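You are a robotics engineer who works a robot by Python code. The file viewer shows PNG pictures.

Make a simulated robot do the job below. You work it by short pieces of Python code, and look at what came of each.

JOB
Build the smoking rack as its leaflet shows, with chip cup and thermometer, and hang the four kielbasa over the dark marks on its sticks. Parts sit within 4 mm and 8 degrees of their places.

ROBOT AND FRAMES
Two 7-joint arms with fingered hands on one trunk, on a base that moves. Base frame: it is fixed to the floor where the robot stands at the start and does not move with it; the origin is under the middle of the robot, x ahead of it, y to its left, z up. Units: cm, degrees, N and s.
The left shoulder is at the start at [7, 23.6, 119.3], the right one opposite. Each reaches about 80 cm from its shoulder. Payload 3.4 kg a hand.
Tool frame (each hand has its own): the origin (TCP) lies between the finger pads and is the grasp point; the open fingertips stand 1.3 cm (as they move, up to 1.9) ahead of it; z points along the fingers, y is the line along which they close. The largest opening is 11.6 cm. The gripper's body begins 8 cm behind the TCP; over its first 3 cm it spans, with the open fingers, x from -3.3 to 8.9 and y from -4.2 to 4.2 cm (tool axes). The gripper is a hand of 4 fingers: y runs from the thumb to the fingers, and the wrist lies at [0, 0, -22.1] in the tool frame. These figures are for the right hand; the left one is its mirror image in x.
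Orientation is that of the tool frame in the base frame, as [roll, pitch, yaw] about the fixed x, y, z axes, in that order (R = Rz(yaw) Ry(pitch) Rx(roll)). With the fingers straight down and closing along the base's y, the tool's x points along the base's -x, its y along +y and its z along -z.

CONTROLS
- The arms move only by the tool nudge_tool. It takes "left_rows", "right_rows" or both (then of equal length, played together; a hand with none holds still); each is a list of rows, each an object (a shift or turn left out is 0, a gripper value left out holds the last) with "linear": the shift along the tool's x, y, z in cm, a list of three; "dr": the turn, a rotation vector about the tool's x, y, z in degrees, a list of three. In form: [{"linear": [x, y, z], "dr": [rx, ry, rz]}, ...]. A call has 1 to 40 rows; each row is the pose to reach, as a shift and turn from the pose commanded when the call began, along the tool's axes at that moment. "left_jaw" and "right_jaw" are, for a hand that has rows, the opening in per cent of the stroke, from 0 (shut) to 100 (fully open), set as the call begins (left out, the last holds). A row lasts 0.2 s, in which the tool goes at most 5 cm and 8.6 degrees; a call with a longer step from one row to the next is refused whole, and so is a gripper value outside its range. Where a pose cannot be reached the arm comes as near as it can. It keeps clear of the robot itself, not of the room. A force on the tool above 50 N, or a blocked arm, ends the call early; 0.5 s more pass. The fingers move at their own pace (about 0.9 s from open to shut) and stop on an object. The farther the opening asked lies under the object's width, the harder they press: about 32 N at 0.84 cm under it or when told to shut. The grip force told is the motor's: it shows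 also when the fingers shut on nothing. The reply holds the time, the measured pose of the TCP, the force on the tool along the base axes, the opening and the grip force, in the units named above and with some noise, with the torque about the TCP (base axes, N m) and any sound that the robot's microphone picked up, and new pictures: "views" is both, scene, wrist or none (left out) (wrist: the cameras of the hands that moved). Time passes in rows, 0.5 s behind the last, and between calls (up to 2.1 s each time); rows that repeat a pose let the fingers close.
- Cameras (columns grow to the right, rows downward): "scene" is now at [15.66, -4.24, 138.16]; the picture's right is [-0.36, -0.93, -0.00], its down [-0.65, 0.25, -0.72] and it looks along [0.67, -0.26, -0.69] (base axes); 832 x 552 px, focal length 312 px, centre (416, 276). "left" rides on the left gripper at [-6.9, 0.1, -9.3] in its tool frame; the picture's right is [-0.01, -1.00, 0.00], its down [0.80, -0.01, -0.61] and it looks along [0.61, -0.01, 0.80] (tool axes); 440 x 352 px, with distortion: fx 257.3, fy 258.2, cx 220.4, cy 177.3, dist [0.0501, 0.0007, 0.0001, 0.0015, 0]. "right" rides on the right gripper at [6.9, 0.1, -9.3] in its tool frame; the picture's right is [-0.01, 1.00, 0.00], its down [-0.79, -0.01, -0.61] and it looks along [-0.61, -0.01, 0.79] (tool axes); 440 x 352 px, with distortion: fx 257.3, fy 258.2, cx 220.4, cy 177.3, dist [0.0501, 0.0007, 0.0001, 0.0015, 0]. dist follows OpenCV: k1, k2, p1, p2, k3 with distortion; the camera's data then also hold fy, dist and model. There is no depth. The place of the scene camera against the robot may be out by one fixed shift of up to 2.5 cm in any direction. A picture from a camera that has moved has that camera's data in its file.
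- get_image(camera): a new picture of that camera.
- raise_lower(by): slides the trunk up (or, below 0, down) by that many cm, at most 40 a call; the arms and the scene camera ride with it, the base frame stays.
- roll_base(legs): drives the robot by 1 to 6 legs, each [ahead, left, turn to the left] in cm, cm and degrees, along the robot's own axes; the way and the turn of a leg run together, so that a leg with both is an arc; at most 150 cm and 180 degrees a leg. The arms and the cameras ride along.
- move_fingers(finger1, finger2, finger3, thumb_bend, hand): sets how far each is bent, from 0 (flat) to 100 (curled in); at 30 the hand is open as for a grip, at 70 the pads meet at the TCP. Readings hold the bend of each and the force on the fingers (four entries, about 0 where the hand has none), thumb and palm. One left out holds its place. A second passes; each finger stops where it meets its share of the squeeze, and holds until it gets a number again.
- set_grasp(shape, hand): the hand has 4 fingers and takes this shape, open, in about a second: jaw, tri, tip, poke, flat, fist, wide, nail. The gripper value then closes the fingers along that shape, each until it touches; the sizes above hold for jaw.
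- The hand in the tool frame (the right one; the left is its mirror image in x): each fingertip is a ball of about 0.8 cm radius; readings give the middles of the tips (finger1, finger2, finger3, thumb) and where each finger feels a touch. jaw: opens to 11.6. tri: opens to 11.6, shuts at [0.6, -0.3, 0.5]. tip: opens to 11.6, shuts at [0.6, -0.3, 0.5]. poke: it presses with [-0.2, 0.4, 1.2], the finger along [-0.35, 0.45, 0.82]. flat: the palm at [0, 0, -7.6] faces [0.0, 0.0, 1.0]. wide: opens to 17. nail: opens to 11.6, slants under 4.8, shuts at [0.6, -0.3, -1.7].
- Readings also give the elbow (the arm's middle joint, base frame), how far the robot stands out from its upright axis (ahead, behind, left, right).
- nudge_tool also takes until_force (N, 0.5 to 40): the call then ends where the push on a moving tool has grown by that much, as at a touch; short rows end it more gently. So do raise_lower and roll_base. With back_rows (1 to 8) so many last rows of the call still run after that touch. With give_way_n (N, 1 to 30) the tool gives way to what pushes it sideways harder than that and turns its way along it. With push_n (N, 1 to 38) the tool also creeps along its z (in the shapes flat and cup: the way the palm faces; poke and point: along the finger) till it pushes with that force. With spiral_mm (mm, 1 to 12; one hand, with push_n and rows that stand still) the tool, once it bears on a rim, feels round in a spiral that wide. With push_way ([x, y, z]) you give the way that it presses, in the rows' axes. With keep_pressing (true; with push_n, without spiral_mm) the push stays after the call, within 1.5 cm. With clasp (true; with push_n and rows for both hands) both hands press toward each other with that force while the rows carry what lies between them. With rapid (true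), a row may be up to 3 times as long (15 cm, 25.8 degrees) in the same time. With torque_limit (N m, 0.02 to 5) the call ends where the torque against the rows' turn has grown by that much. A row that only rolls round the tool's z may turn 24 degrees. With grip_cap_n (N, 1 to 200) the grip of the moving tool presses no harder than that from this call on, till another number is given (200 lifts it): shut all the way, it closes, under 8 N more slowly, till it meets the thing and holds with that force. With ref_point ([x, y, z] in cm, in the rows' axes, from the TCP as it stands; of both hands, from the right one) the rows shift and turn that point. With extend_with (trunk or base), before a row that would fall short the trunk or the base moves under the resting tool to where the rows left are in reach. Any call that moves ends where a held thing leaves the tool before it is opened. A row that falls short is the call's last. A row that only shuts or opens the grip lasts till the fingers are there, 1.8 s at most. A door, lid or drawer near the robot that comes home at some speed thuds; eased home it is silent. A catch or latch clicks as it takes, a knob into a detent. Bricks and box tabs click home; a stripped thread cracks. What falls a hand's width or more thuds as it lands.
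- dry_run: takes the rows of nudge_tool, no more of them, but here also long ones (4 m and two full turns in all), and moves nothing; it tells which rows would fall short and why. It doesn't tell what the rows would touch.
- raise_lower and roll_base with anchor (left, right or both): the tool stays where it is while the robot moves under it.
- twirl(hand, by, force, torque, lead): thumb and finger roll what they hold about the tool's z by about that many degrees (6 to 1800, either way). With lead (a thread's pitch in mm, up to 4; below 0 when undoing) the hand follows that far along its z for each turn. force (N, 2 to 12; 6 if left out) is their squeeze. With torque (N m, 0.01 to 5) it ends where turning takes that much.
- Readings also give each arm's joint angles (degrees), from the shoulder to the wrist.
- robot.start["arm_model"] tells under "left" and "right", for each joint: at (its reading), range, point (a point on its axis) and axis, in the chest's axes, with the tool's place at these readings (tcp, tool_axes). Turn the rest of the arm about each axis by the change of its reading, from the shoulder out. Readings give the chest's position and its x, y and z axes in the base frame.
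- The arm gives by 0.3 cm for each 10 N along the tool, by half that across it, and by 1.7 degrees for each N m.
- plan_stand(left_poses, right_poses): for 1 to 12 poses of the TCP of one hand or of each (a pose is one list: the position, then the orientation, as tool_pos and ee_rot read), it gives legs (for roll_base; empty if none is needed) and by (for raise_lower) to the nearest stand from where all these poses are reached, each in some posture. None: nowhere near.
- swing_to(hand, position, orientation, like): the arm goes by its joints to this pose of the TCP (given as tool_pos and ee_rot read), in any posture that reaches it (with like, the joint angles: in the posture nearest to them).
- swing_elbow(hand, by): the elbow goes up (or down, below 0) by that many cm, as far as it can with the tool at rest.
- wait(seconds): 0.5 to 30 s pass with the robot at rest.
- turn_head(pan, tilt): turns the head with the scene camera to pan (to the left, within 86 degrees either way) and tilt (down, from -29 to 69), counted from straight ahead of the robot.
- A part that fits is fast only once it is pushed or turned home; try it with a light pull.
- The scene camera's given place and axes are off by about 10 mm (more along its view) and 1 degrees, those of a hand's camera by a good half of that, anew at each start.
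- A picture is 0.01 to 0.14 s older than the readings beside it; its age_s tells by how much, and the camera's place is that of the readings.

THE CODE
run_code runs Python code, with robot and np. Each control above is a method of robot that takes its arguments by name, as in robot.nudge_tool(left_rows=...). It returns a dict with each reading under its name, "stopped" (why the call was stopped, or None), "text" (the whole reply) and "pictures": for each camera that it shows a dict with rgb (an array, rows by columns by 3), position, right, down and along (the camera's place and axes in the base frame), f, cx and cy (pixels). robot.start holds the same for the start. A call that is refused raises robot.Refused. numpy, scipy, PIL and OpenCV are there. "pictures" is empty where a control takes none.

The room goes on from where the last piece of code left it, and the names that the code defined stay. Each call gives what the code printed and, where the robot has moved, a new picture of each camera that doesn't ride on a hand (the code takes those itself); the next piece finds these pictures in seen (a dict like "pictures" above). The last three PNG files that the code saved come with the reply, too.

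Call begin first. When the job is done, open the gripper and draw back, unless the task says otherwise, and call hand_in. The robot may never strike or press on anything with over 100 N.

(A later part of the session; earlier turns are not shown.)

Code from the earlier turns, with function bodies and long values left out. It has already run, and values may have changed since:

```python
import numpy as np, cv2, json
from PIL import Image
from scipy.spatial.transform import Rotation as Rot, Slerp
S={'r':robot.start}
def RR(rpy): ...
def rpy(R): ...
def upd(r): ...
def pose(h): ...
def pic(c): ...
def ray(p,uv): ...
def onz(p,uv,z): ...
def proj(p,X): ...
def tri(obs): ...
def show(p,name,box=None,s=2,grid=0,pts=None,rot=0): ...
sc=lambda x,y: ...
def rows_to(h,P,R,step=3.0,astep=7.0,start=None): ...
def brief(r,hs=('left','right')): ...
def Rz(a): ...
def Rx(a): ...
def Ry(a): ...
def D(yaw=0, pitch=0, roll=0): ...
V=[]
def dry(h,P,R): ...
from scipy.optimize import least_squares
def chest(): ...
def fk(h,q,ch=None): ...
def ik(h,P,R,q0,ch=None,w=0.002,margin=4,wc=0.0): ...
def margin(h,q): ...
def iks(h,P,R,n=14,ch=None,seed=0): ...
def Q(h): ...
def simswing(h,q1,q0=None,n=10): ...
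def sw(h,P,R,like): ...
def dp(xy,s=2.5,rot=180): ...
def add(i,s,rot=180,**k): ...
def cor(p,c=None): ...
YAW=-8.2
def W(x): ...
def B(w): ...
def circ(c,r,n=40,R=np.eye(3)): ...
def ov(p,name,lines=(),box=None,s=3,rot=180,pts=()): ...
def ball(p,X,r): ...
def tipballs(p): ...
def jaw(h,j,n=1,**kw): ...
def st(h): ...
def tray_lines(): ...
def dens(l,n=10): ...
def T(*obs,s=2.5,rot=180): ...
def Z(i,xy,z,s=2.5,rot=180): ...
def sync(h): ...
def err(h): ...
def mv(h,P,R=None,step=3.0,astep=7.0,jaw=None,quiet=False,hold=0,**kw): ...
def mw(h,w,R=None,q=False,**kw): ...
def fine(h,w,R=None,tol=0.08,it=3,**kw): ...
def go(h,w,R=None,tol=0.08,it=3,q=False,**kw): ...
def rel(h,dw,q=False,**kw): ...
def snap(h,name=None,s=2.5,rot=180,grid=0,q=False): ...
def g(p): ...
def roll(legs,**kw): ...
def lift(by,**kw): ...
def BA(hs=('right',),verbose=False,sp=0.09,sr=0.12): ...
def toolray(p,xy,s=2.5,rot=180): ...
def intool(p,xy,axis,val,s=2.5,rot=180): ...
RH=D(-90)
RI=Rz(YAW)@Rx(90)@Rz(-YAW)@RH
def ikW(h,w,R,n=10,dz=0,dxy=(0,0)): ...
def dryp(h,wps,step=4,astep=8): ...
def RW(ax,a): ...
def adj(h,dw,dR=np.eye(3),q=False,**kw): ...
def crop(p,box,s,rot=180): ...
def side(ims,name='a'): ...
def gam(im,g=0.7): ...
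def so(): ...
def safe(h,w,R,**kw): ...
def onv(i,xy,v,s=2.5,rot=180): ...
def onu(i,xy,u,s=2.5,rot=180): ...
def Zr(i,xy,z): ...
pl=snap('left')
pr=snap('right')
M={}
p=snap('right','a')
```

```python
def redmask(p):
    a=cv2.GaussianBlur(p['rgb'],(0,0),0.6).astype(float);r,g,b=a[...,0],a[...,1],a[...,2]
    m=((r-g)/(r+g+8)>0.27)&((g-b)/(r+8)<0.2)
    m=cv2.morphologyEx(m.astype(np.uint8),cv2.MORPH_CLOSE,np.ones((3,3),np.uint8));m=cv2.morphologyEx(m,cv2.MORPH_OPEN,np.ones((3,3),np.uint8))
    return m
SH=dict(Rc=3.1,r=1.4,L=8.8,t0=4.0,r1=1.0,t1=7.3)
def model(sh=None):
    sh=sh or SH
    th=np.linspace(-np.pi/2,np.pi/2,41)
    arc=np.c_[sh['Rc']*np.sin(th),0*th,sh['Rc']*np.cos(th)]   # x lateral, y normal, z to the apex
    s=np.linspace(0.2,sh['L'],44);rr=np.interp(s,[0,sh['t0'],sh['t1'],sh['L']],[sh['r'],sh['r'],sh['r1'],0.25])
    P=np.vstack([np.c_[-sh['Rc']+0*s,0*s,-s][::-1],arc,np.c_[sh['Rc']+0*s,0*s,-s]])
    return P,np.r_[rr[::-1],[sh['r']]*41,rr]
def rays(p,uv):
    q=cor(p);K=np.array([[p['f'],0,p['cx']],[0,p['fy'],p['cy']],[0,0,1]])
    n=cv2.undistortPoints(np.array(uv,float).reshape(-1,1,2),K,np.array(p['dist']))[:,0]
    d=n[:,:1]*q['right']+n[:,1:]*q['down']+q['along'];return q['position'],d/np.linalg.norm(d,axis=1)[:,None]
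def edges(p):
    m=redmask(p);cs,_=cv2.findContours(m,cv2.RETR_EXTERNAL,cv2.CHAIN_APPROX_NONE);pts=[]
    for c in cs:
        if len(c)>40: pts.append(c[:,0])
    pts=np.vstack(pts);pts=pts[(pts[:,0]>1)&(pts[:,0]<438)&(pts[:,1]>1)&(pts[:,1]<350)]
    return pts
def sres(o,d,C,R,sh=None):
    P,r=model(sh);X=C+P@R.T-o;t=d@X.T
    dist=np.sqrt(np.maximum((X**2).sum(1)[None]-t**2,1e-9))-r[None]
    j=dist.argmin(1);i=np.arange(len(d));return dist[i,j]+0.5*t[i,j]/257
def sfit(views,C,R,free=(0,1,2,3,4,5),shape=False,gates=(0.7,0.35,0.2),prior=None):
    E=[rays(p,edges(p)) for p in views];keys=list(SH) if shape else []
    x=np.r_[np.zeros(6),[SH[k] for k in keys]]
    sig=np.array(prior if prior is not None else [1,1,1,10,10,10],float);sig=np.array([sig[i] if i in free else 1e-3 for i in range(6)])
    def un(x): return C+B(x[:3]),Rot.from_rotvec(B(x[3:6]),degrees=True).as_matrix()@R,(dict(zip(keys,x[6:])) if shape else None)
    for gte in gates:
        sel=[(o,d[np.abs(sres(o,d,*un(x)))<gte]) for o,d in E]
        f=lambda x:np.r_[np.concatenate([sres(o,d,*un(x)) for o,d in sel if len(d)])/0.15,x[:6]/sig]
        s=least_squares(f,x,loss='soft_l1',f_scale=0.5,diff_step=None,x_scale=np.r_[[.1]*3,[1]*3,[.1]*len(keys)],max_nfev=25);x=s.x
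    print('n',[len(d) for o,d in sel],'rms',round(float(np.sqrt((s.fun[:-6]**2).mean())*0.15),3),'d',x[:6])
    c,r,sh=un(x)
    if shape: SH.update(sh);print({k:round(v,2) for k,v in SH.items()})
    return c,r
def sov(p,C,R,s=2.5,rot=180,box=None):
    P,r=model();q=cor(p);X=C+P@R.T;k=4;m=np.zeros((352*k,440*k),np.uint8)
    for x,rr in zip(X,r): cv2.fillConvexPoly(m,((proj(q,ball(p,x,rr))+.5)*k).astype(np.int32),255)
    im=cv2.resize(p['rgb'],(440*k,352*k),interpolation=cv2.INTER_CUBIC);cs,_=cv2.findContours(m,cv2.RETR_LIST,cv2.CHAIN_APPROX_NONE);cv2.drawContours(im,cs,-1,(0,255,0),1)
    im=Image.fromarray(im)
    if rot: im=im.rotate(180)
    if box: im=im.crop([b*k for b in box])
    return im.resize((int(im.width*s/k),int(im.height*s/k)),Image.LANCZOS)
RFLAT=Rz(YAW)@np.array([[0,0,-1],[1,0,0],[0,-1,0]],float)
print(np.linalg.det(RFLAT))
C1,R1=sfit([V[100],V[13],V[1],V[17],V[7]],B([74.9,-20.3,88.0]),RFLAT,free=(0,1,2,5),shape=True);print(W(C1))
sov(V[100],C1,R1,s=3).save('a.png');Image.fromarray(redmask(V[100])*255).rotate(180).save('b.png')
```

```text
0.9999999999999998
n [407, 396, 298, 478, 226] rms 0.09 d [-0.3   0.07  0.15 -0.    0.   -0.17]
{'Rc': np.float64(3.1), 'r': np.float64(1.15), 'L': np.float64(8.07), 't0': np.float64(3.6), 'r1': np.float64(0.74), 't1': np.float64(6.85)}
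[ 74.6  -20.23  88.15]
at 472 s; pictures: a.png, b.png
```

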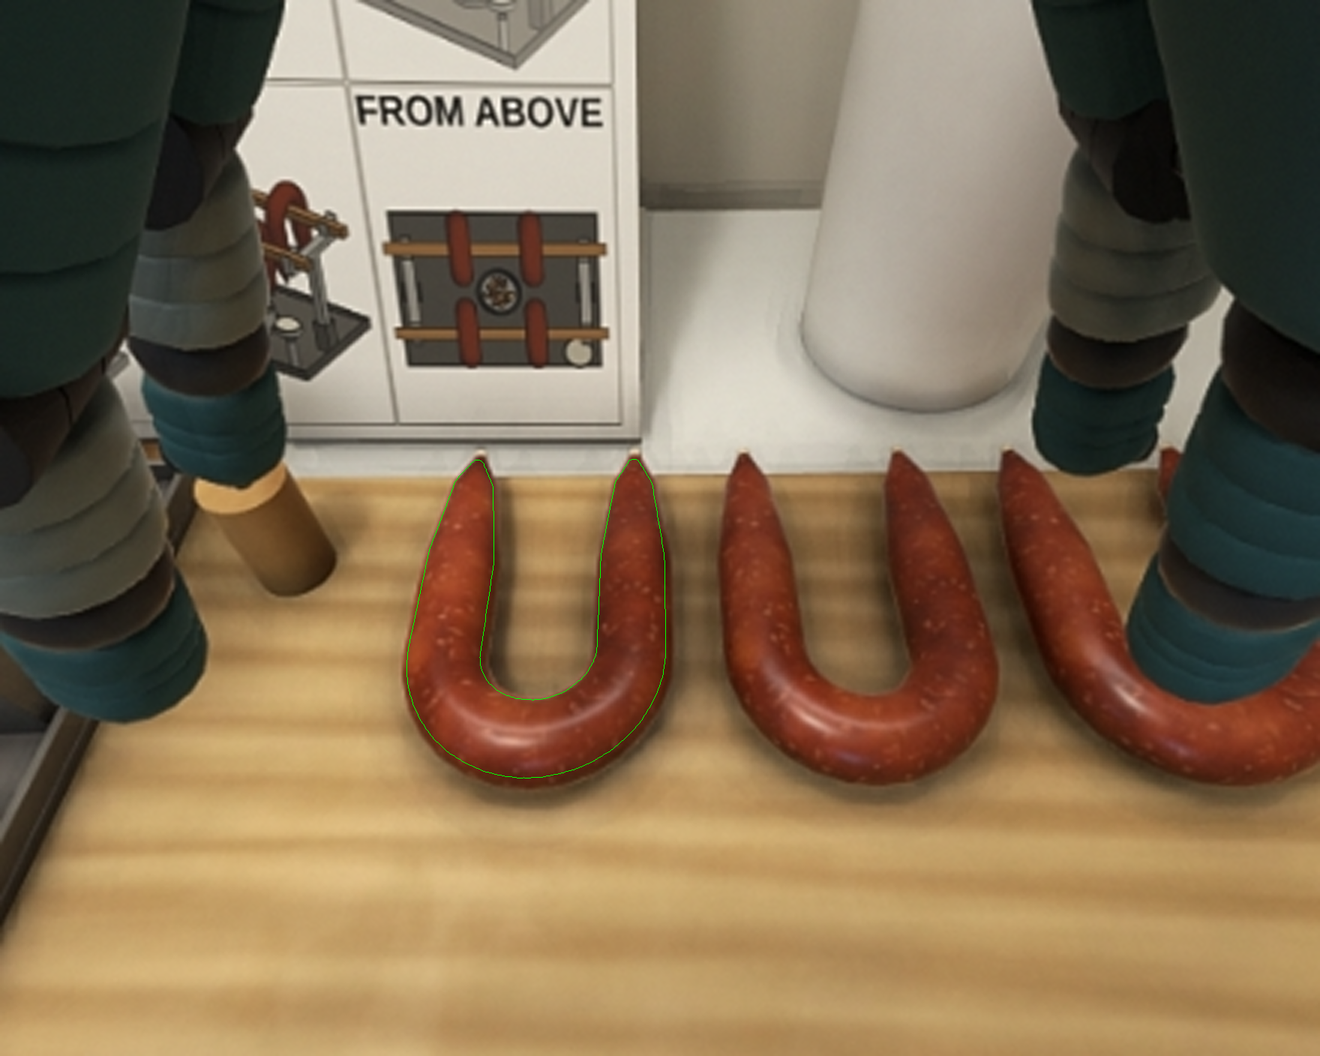

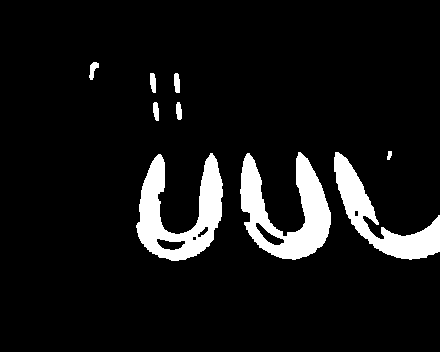

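```python
def redmask(p):
    a=cv2.GaussianBlur(p['rgb'],(0,0),0.6).astype(float);r,g,b=a[...,0],a[...,1],a[...,2]
    m=((2*g-r-b)/(r+10)<-0.17)&((r-g)/(r+g+8)>0.17)
    m=cv2.morphologyEx(m.astype(np.uint8),cv2.MORPH_CLOSE,np.ones((3,3),np.uint8));m=cv2.morphologyEx(m,cv2.MORPH_OPEN,np.ones((3,3),np.uint8))
    return m
C1,R1=sfit([V[100],V[13],V[1],V[17],V[7]],C1,R1,free=(0,1,2,5),shape=True);print(W(C1))
sov(V[100],C1,R1,s=3).save('a.png')
SA=[(C1,R1)]
for k,vs in [(1,[100,1,2,7]),(2,[1,2,7]),(3,[2,7])]:
    c,r=sfit([V[i] for i in vs],C1+B([0,-10.4*k,0]),RFLAT,free=(0,1,5));SA.append((c,r));print(W(c))
print('roll front',Z(100,(760,342),85.5),Z(2,(485,297),85.5),T((100,(765,342)),(1,(725,315))))
```

```text
n [438, 430, 324, 486, 257] rms 0.075 d [ 0.02 -0.05 -0.1   0.    0.    0.42]
{'Rc': np.float64(3.1), 'r': np.float64(1.28), 'L': np.float64(8.3), 't0': np.float64(3.38), 'r1': np.float64(0.78), 't1': np.float64(7.07)}
[ 74.63 -20.28  88.05]
n [434, 323, 312, 170] rms 0.064 d [-0.03 -0.18  0.    0.   -0.    0.05]
[ 74.6  -30.86  88.05]
n [260, 305, 86] rms 0.061 d [ 0.02 -0.34  0.    0.   -0.   -0.22]
[ 74.64 -41.41  88.05]
n [311, 91] rms 0.064 d [ 0.02 -0.54  0.   -0.   -0.   -0.04]
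[ 74.65 -52.02  88.05]
W [ 90.73 -37.79  83.03] [0.05, 0.05]
roll front [ 88.19 -36.28  85.5 ] [ 88.41 -37.8   85.5 ] [ 90.73 -37.79  83.03]
at 472 s; pictures: a.png
```

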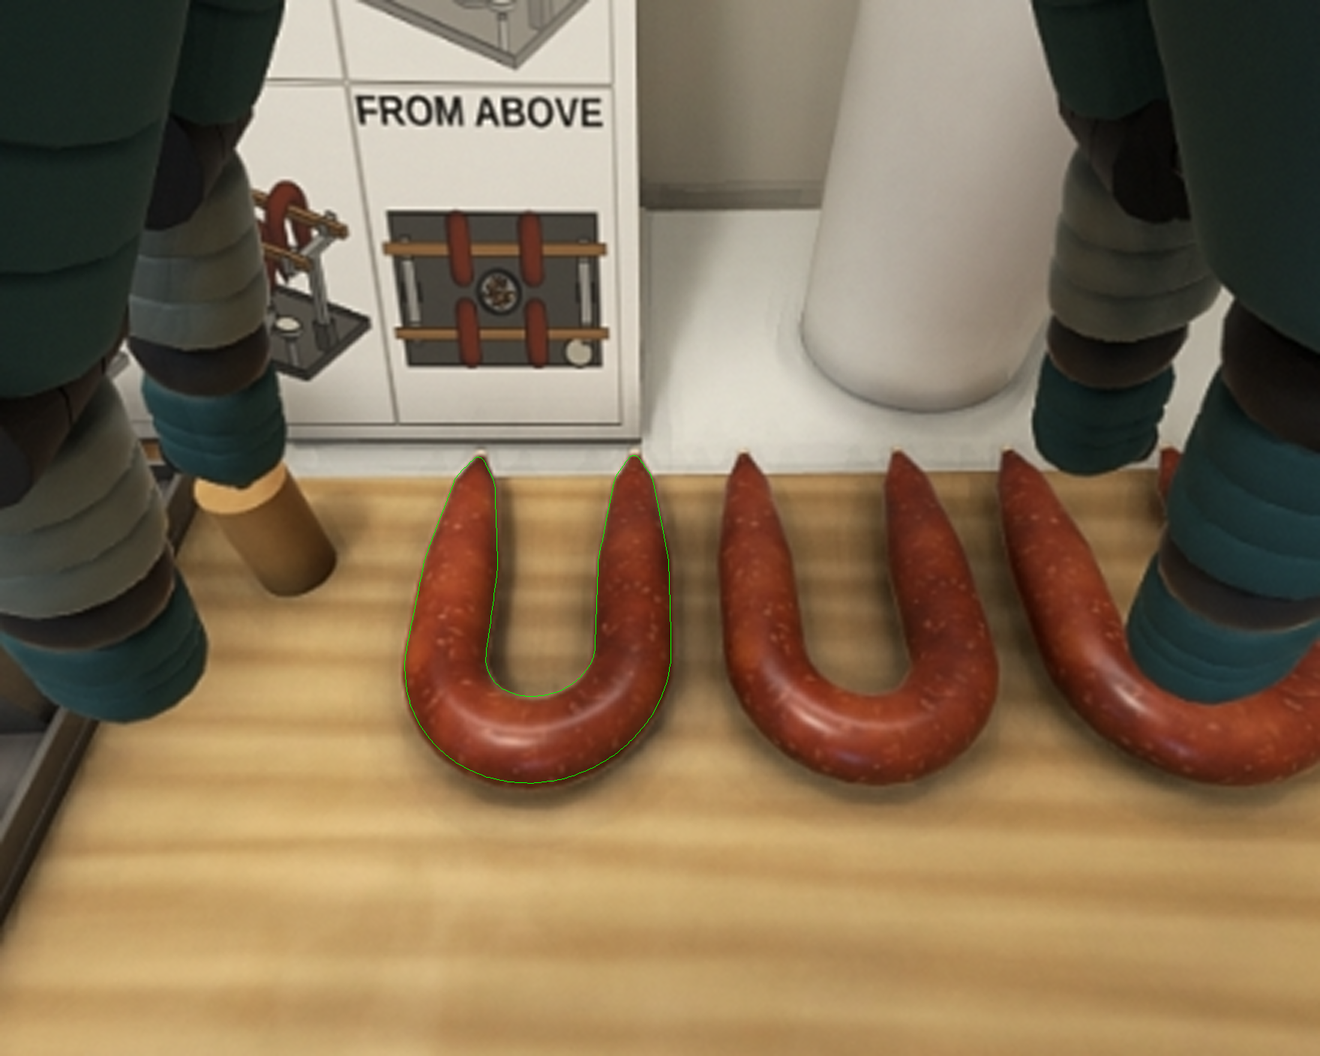

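```python
mw('right',[77.2,-20.3,97],D(0),jaw=0,grip_cap_n=5,hold=8)
go('right',[77.2,-20.28,91.5],D(0),step=1.5,until_force=3,it=1)
p=snap('right');c,r_=sfit([p],*SA[0],free=(0,1,5));print(W(c))
if np.linalg.norm(c-SA[0][0])<0.4:
    r=go('right',[77.2,W(c)[1],89.15],D(0),step=0.5,until_force=3,it=0)
    p=snap('right','a')
    if not r['stopped']:
        r=rel('right',[-10,-0.5,0],step=0.5,until_force=6)
        p=snap('right','b')
else: sov(p,c,r_).save('a.png')
```

```text
right W [ 77.32 -20.22  96.97] rpyW [-179.9    0.1 -179.7] F [0.2 0.2 0.5] M [ 0.02 -0.04  0.  ] w 4.54 g 0.0 ff [0.1, 0.0, 0.1, 0.0, 0.1, 0.1] q [91, 28, -96, 73, 92, -85, -45]
right W [ 77.11 -20.29  91.33] rpyW [-179.9    0.1 -179.7] F [ 0.2 -0.1  0. ] M [0.02 0.01 0.01] w 0.0 g 4.9 ff [0.1, 0.0, 0.0, 0.1, 0.0, 0.0] q [85, 27, -96, 72, 88, -80, -46]
view 101 right
n [595] rms 0.044 d [ 0.11  0.02 -0.   -0.    0.   -0.41]
[ 74.73 -20.26  88.05]
right W [ 77.37 -19.95  89.19] rpyW [-179.9    0.1 -179.8] F [-0.5  0.5  0.3] M [0.02 0.02 0.04] w 0.0 g 5.1 ff [0.0, 0.0, 0.0, 0.0, 0.1, 0.1] q [84, 26, -99, 69, 88, -77, -46]
view 102 right
right W [ 67.25 -20.74  89.25] rpyW [-179.9    0.1 -179.8] F [ 1.  -0.7  1.5] M [-0.02  0.03 -0.01] w 0.0 g 2.8 ff [0.0, 0.0, 0.1, 0.1, 0.0, 0.0] q [85, 41, -102, 101, 83, -76, -29]
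view 103 right
at 486 s; pictures: scene, a.png, b.png
```

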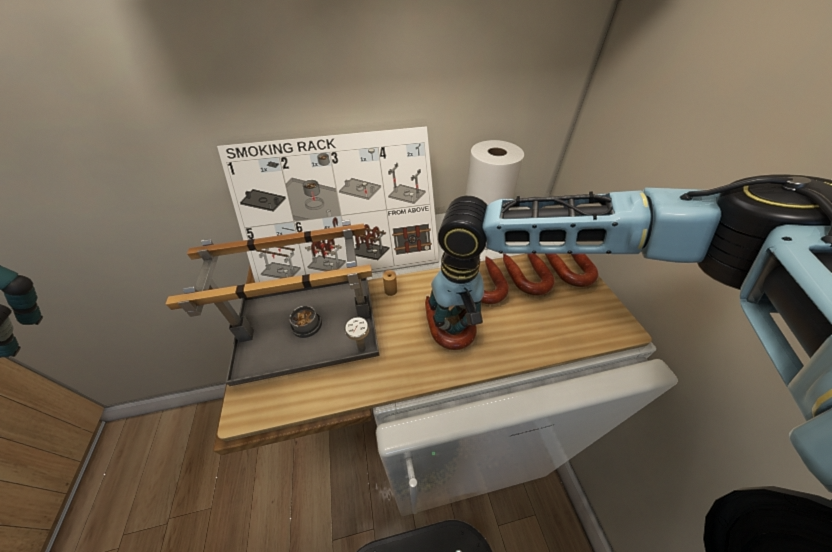

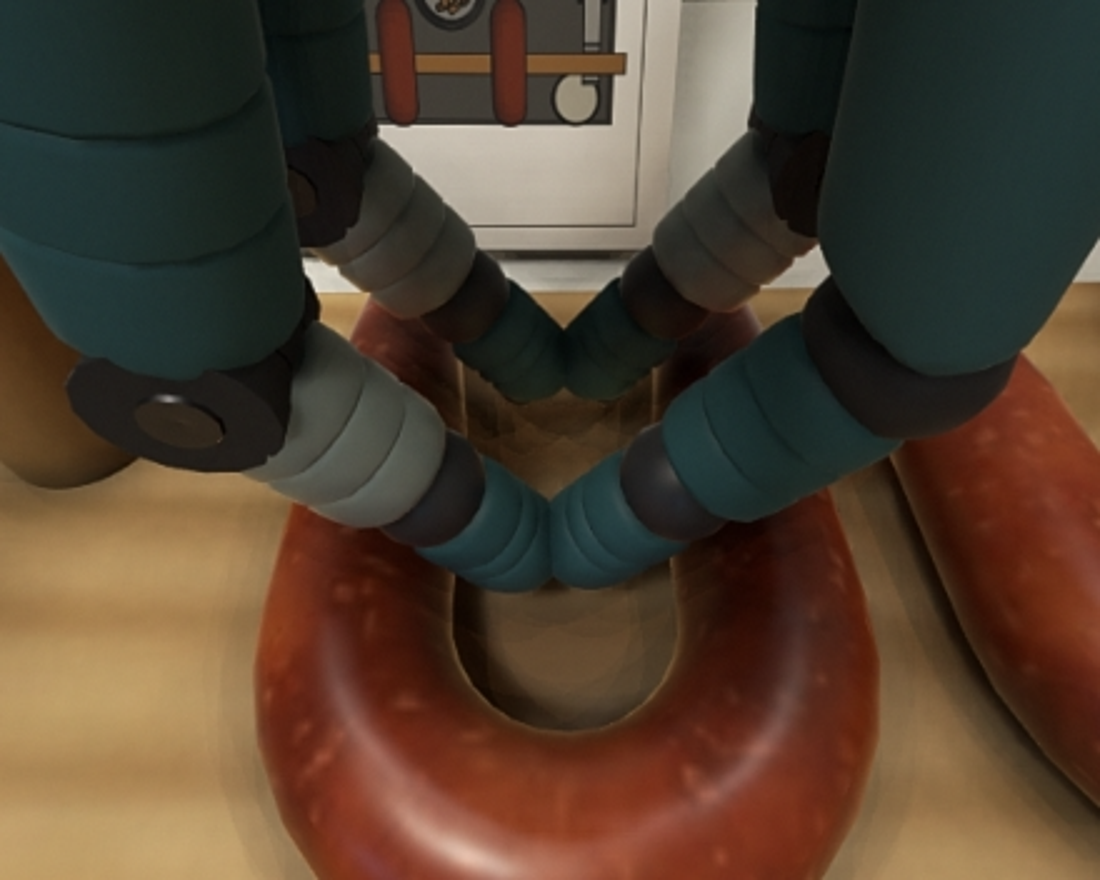

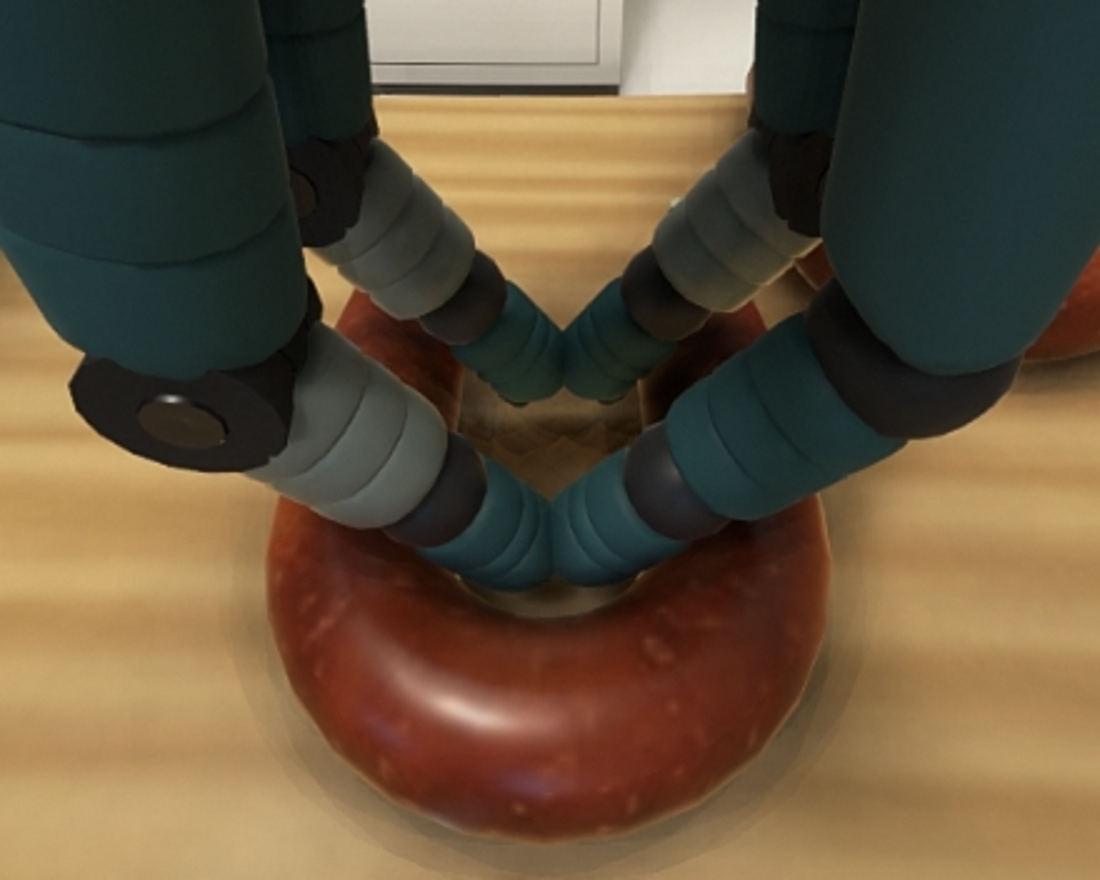

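```python
rel('right',[0.6,0,0.8],step=0.4,q=True)
rel('right',[0,0,6],step=2,q=True)
jaw('right',32,1,grip_cap_n=12);upd(robot.wait(seconds=1))
mw('right',[66,-19,97],D(0))
p=snap('right');c,r_=sfit([p],B([66.6,-20.7,88.05]),RFLAT,free=(0,1,5),gates=(1,.5,.25));print(W(c));sov(p,c,r_).save('a.png')
def legpose(c,r_):
    yaw=np.degrees(np.arctan2(*(W(-r_[:,2])[[1,0]])))
    return W(c+r_@np.array([3.1,0,-2.65])),yaw
g_,yw=legpose(c,r_);print(g_,yw)
go('right',[g_[0],g_[1],91.5],D(yw),step=1.5,until_force=3,it=1)
p=snap('right');c,r_=sfit([p],c,r_,free=(0,1,5));print(W(c));sov(p,c,r_).save('b.png')
```

```text
right W [ 65.97 -18.68  97.18] rpyW [-179.9    0.2 -179.8] F [-0.  -0.6 -0.7] M [ 0.04 -0.01 -0.02] w 3.65 g 0.1 ff [0.0, 0.0, 0.0, 0.0, 0.0, 0.0] q [92, 41, -96, 106, 90, -85, -25]
view 104 right
n [615] rms 0.04 d [-0.49  0.19  0.    0.   -0.   -1.56]
[ 66.11 -20.51  88.05]
[ 68.84 -17.48  88.05] -1.5569011185161334
right W [ 68.88 -17.49  91.65] rpyW [-180.     0.   178.7] F [0.2 0.7 0.7] M [0. 0. 0.] w 3.65 g 0.1 ff [0.0, 0.1, 0.0, 0.1, 0.0, 0.0] q [86, 35, -98, 96, 85, -80, -27]
view 105 right
n [744] rms 0.035 d [ 0.06  0.09  0.   -0.   -0.    0.26]
[ 66.17 -20.42  88.05]
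at 496 s; pictures: scene, a.png, b.png
```

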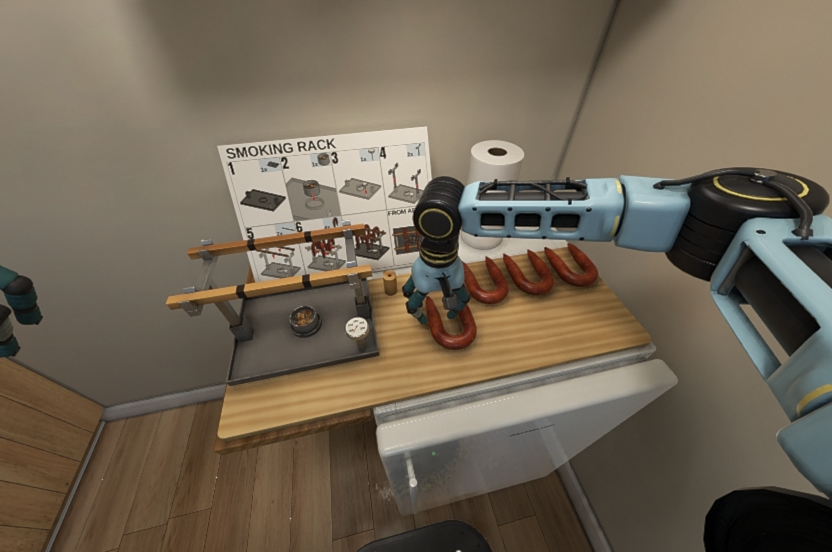

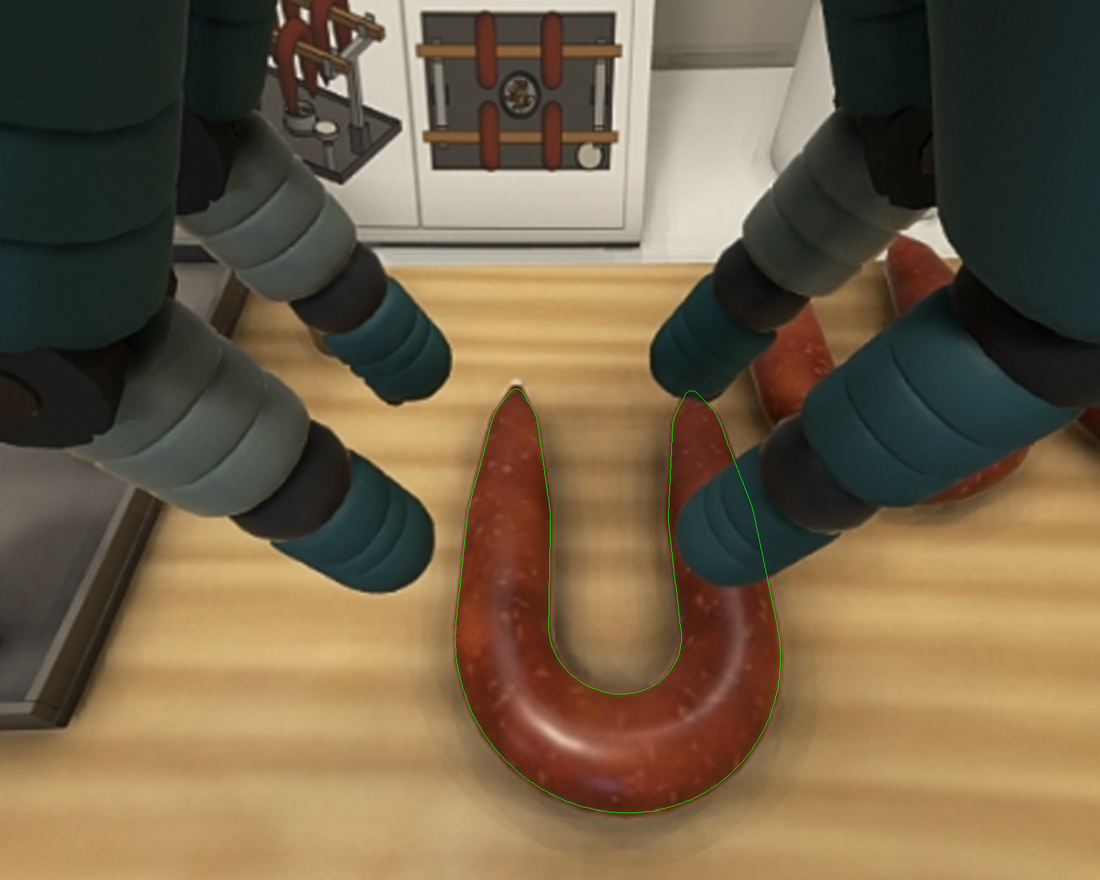

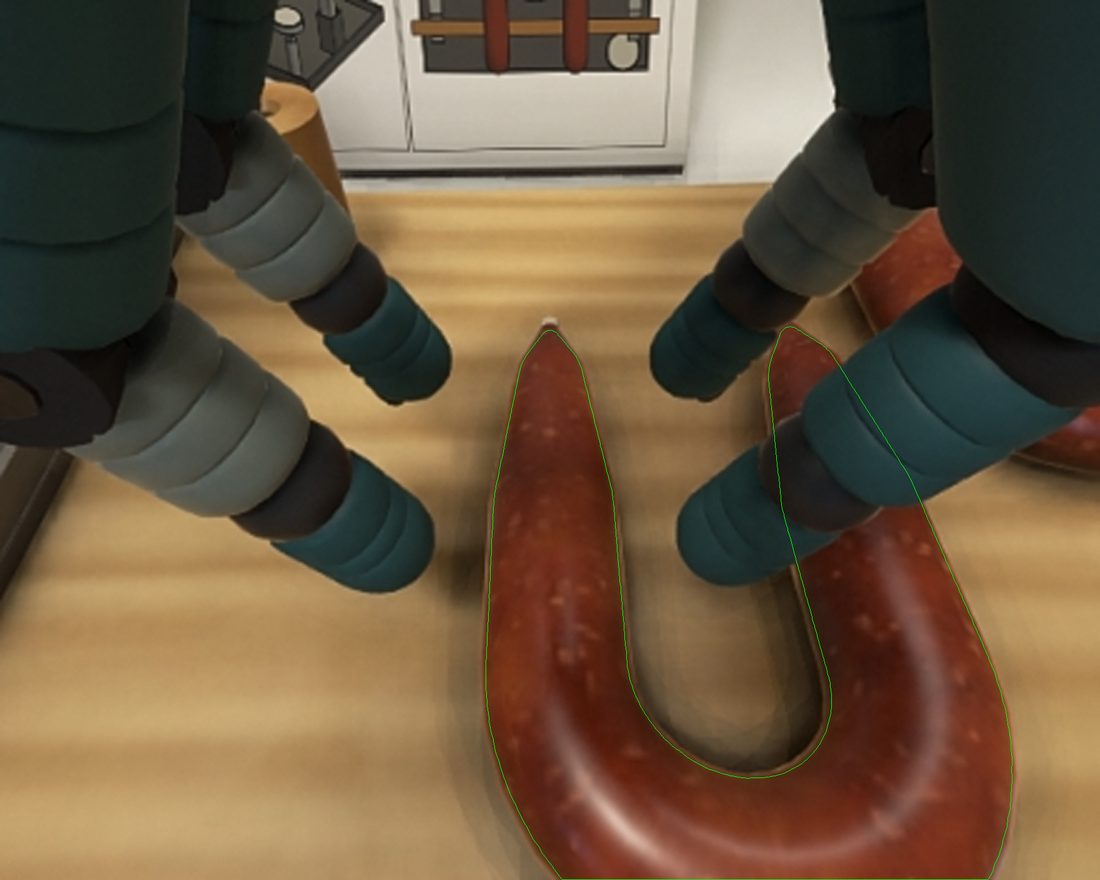

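```python
g_,yw=legpose(c,r_)
r=go('right',[g_[0],g_[1],88.25],D(yw),step=0.6,until_force=3,it=1);print(S['r'].get('right_touch'))
jaw('right',0,1,grip_cap_n=12);upd(robot.wait(seconds=1));st('right');print(S['r']['right_fingertips'],S['r'].get('right_touch'))
p=snap('right');c,r_=sfit([p],c,r_,prior=[.5,.5,.2,5,5,5]);print(W(c));sov(p,c,r_).save('a.png')
def inhand(p,c,r): return p['tR'].T@(c-p['tp']),p['tR'].T@r
def fromhand(h,H): P,R=pose(h);return P+R@H[0],R@H[1]
HA=inhand(p,c,r_)
rel('right',[0,0,3],step=0.6);upd(robot.wait(seconds=1))
p=snap('right');c,r_=sfit([p],*fromhand('right',HA),prior=[.5,.5,.5,10,10,10]);HA=inhand(p,c,r_);print(HA);sov(p,c,r_).save('b.png');st('right')
```

```text
right W [ 69.04 -17.35  88.1 ] rpyW [-180.     0.   178.8] F [ 0.1  0.4 -0.5] M [-0.02  0.01  0.03] w 3.65 g 0.0 ff [0.0, 0.0, 0.0, 0.0, 0.0, 0.1] q [84, 33, -102, 93, 84, -75, -27]
None
right W [ 69.09 -17.34  88.23] rpyW [179.9   0.  178.8] F [ 0.8  0.3 -0.2] M [ 0.06 -0.02  0.03] w 2.33 g 11.7 ff [10.1, 10.0, 9.8, 0.0, 10.1, 0.0] q [84, 33, -102, 93, 84, -75, -27]
[[1.88, 1.74, 0.43], [-1.94, 2.02, 0.43], [-1.88, -1.76, 0.45], [1.89, -1.83, 0.47]] [[1.95, 1.29, 0.35], [-1.95, 1.31, 0.38], [-1.91, -1.18, 0.38], [1.91, -1.17, 0.39]]
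view 106 right
n [735] rms 0.052 d [ 0.    0.06 -0.39  1.07 -1.39  0.43]
[ 66.17 -20.36  87.66]
right W [ 69.03 -17.42  91.24] rpyW [179.9   0.  178.7] F [ 0.2 -0.2 -1.2] M [0.04 0.04 0.  ] w 2.33 g 12.2 ff [10.2, 10.0, 10.0, 0.0, 10.2, 0.0] q [86, 34, -100, 95, 86, -78, -27]
view 107 right
n [745] rms 0.064 d [ 0.19  0.13 -0.02 -2.17 -1.03  0.13]
(array([ 2.67, -2.94,  0.59]), array([[ 0.01, -0.04,  1.  ],
       [ 1.  , -0.02, -0.01],
       [ 0.02,  1.  ,  0.04]]))
right W [ 69.03 -17.42  91.23] rpyW [179.9   0.  178.8] F [ 0.1  0.3 -1.3] M [ 0.02 -0.02  0.01] w 2.33 g 12.2 ff [10.0, 9.8, 10.0, 0.0, 10.0, 0.0] q [86, 34, -100, 95, 86, -78, -27]
at 504 s; pictures: scene, a.png, b.png
```

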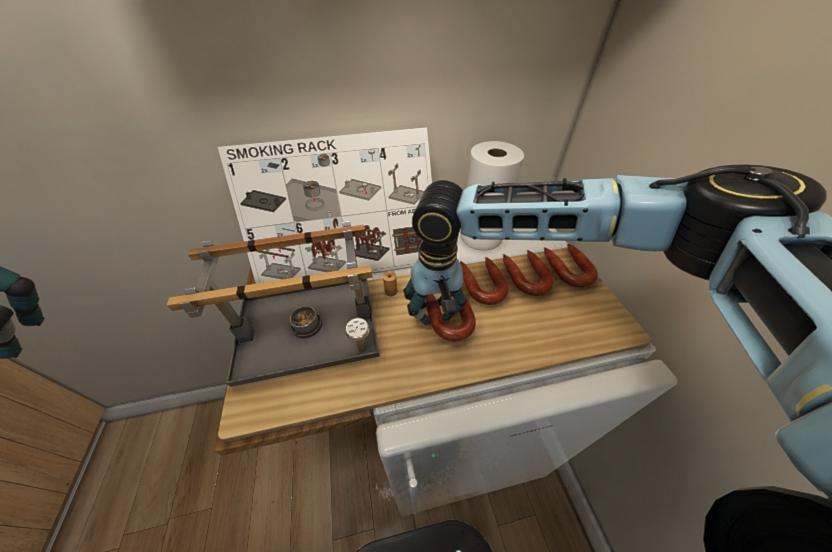

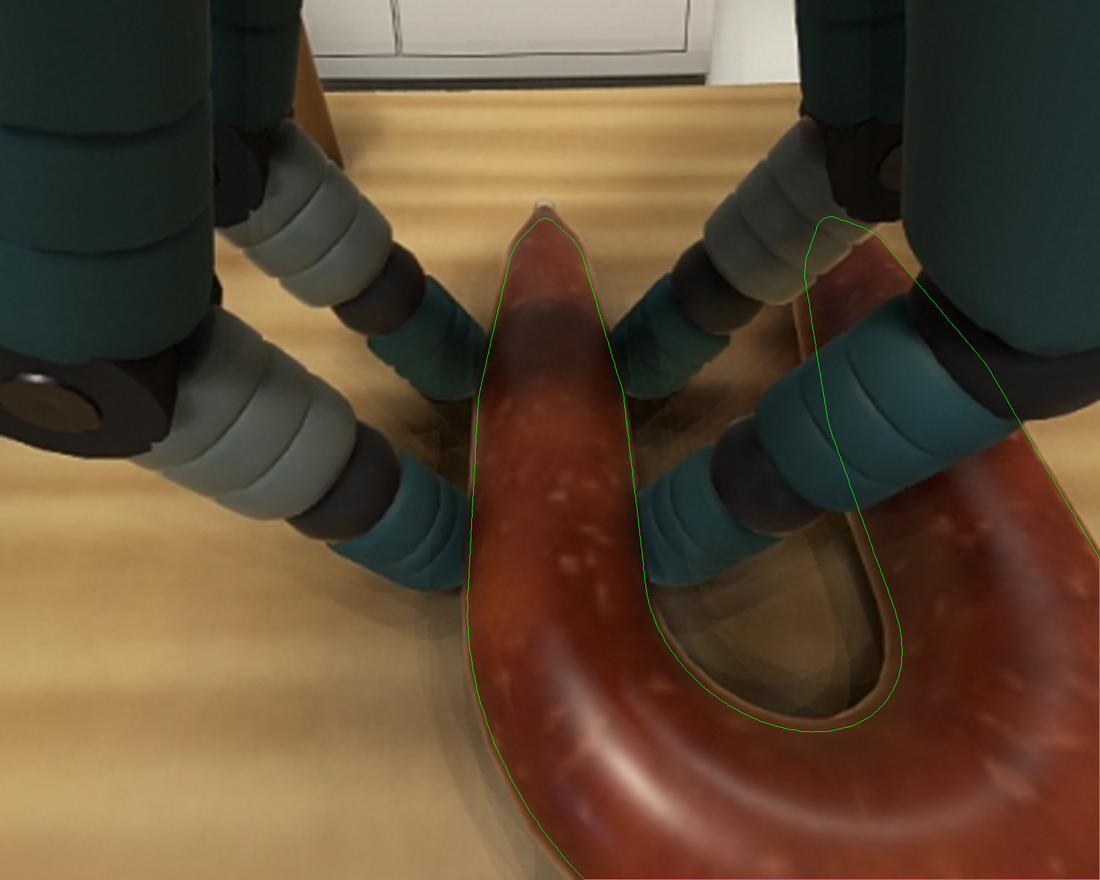

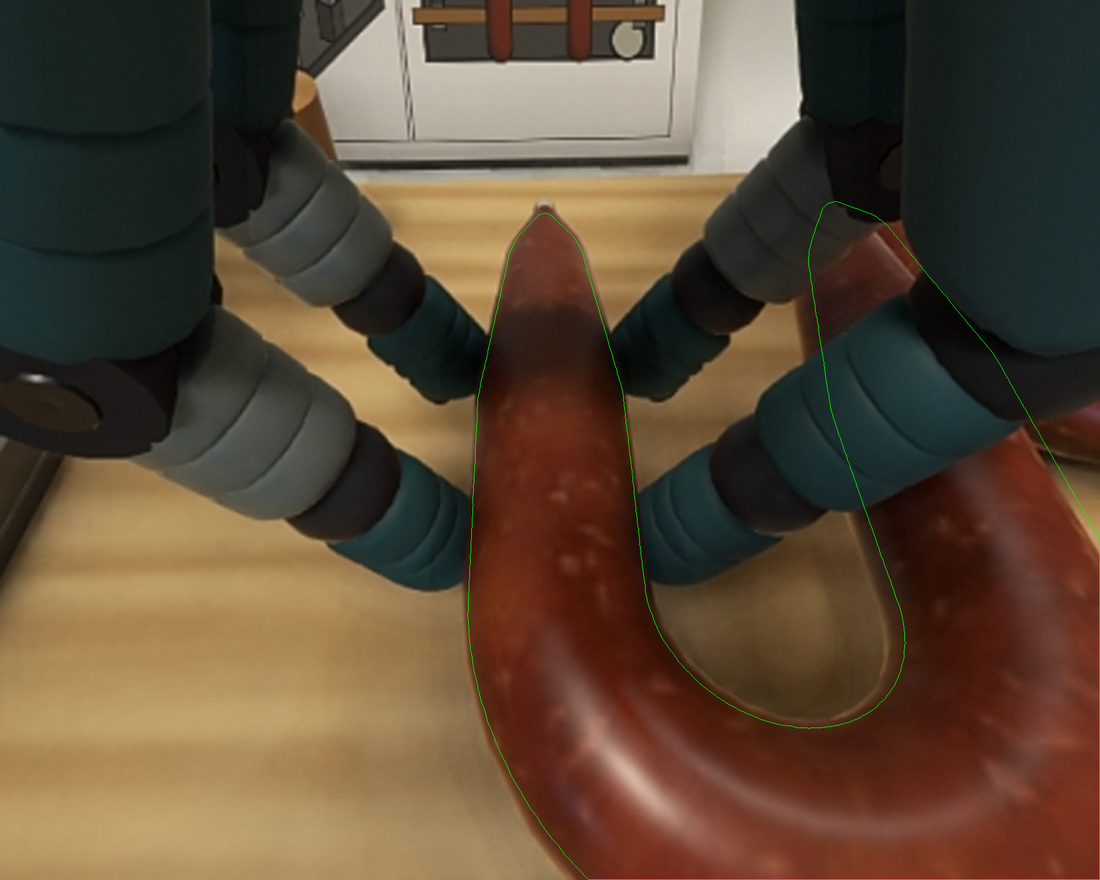

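```python
HA=(np.array([2.8,-3.05,0.35]),np.array([[0,0,1],[1,0,0],[0,1,0.]]))
safe('right',[65,-22,104],D(0))
HO=np.array([60.5,-13,106.0])
r=dryp('right',[([62,-18,107],RH),(HO,RI)],step=5)
r2=dryp('left',[([57.4,5,118],D(0)),([57.4,-12.6,117],D(0)),([57.4,-12.6,111.5],D(0))])
if 'every' in r['text']:
    mw('right',[62,-18,107],RH,astep=6);mw('right',HO,RI,astep=5);so()
    p=snap('right');c,r_=sfit([p],*fromhand('right',HA),prior=[.3,.1,.3,3,3,3]);print(W(c),inhand(p,c,r_));sov(p,c,r_).save('a.png')
```

```text
4 every row is in reach
right W [ 64.82 -21.75 104.15] rpyW [-179.8   -0.1 -179.9] F [-0.6 -0.2 -1.1] M [0.05 0.03 0.  ] w 2.33 g 12.4 ff [10.2, 9.9, 10.0, 0.0, 10.1, 0.0] q [99, 47, -92, 110, 98, -93, -27]
24 every row is in reach
14 every row is in reach
right W [ 62.12 -18.22 107.07] rpyW [179.9  -0.1  90.3] F [-0.4 -0.7 -1.7] M [-0.02 -0.05  0.04] w 2.31 g 11.7 ff [9.8, 11.0, 11.6, 0.0, 9.3, 0.0] q [107, 43, -94, 114, 104, -92, 70]
right W [ 60.55 -12.99 106.11] rpyW [ -3.1 -89.8 -86.8] F [ 0.8 -0.4 -1. ] M [-0.01 -0.08 -0.01] w 2.25 g 12.2 ff [10.1, 9.9, 9.5, 0.1, 10.5, 0.1] q [37, 67, -58, 114, 164, -48, -13]
out [48.4, 26.3, 56.6, 55.1] elbowR [ 36.79 -53.6  112.34] elbowL [ 34.4   44.26 125.8 ]
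view 108 right
n [675] rms 0.066 d [-0.12  0.23 -0.23  2.05 -0.67 -2.22]
[ 57.37 -12.44 108.69] (array([ 2.57, -3.17,  0.58]), array([[ 0.01,  0.04,  1.  ],
       [ 1.  ,  0.04, -0.01],
       [-0.04,  1.  , -0.04]]))
at 514 s; pictures: scene, a.png
```

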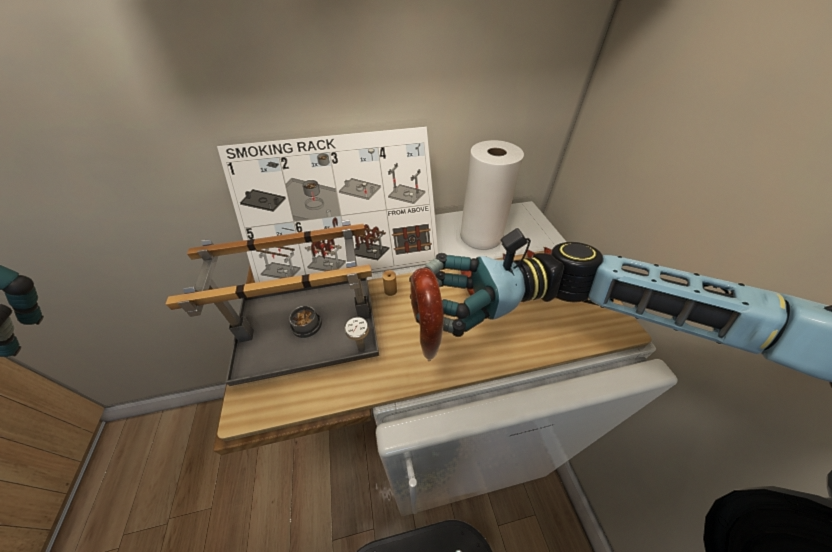

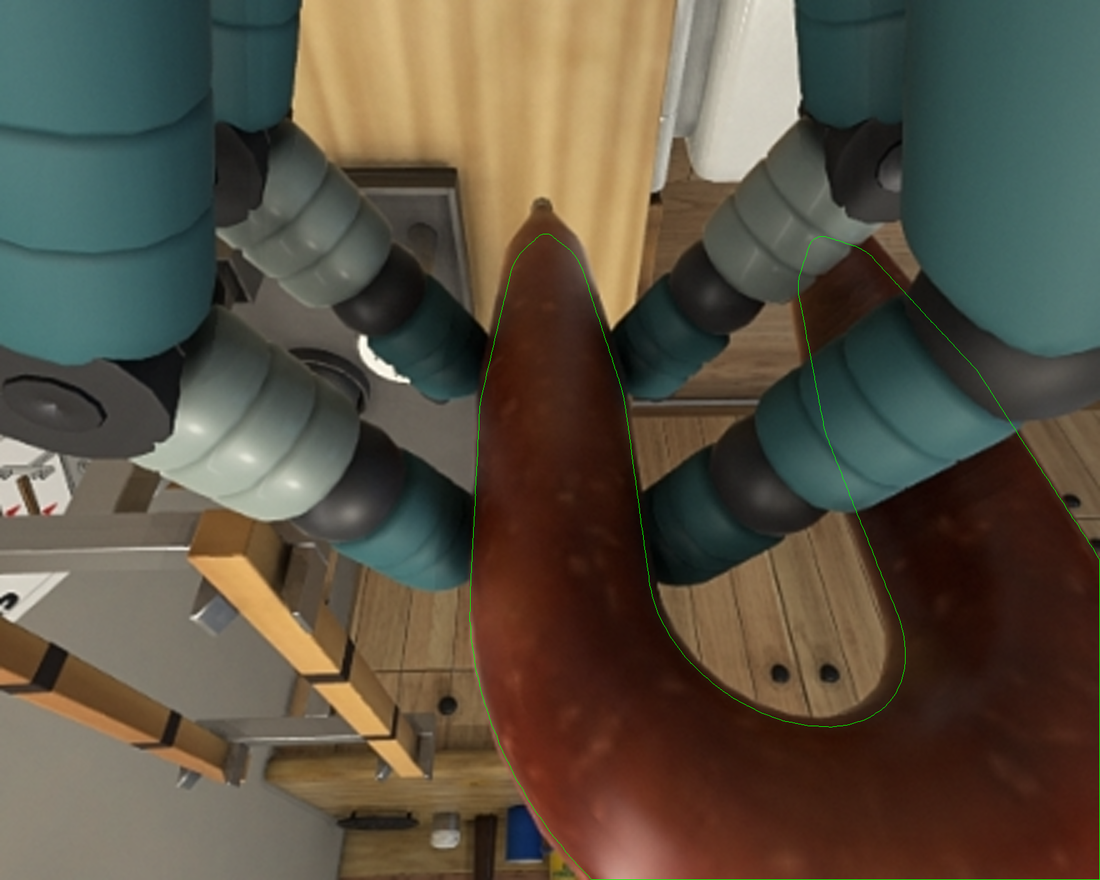

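```python
c,r_=fromhand('right',HA);cw=W(c);print(cw)
mw('left',[cw[0],5,119],D(0),jaw=40)
mw('left',[cw[0],cw[1],118],D(0))
go('left',[cw[0],cw[1],115.5],D(0),step=1.5,it=1,until_force=3)
pl=snap('left');pr=snap('right');so()
c2,r2=sfit([pl,pr],c,r_,prior=[.4,.4,.4,3,3,3]);print(W(c2),W(r2.T).T)
sov(pl,c2,r2).save('a.png');sov(pr,c2,r2).save('b.png')
```

```text
[ 57.49 -12.67 108.92]
left W [ 57.49   5.24 119.28] rpyW [-179.9    0.  -179.8] F [-0.2  0.6 -0.4] M [ 0.   -0.01 -0.01] w 4.58 g 0.1 ff [0.1, 0.0, 0.0, 0.0, 0.0, 0.0] q [134, 39, -100, 111, -52, 95, -19]
left W [ 57.28 -12.8  118.15] rpyW [-179.8    0.  -179.8] F [-0.2  0.6  0. ] M [0.   0.   0.01] w 4.58 g 0.1 ff [0.0, 0.0, 0.1, 0.0, 0.0, 0.0] q [129, 4, -96, 86, -51, 90, -9]
left W [ 57.64 -12.64 115.56] rpyW [-179.9   -0.1 -179.8] F [-0.3  0.3  0.6] M [-0.04 -0.01  0.01] w 4.58 g 0.1 ff [0.0, 0.1, 0.0, 0.1, 0.0, 0.0] q [128, 4, -99, 89, -52, 86, -9]
view 109 left
view 110 right
out [46.0, 26.3, 29.6, 55.3] elbowR [ 37.04 -53.58 112.16] elbowL [ 50.08  17.42 137.95]
n [260, 668] rms 0.07 d [-0.07 -0.01 -0.05  3.91 -0.39 -3.7 ]
[ 57.41 -12.68 108.87] [[ 1.    0.06 -0.01]
 [-0.06  1.   -0.07]
 [ 0.    0.07  1.  ]]
at 523 s; pictures: scene, a.png, b.png
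```

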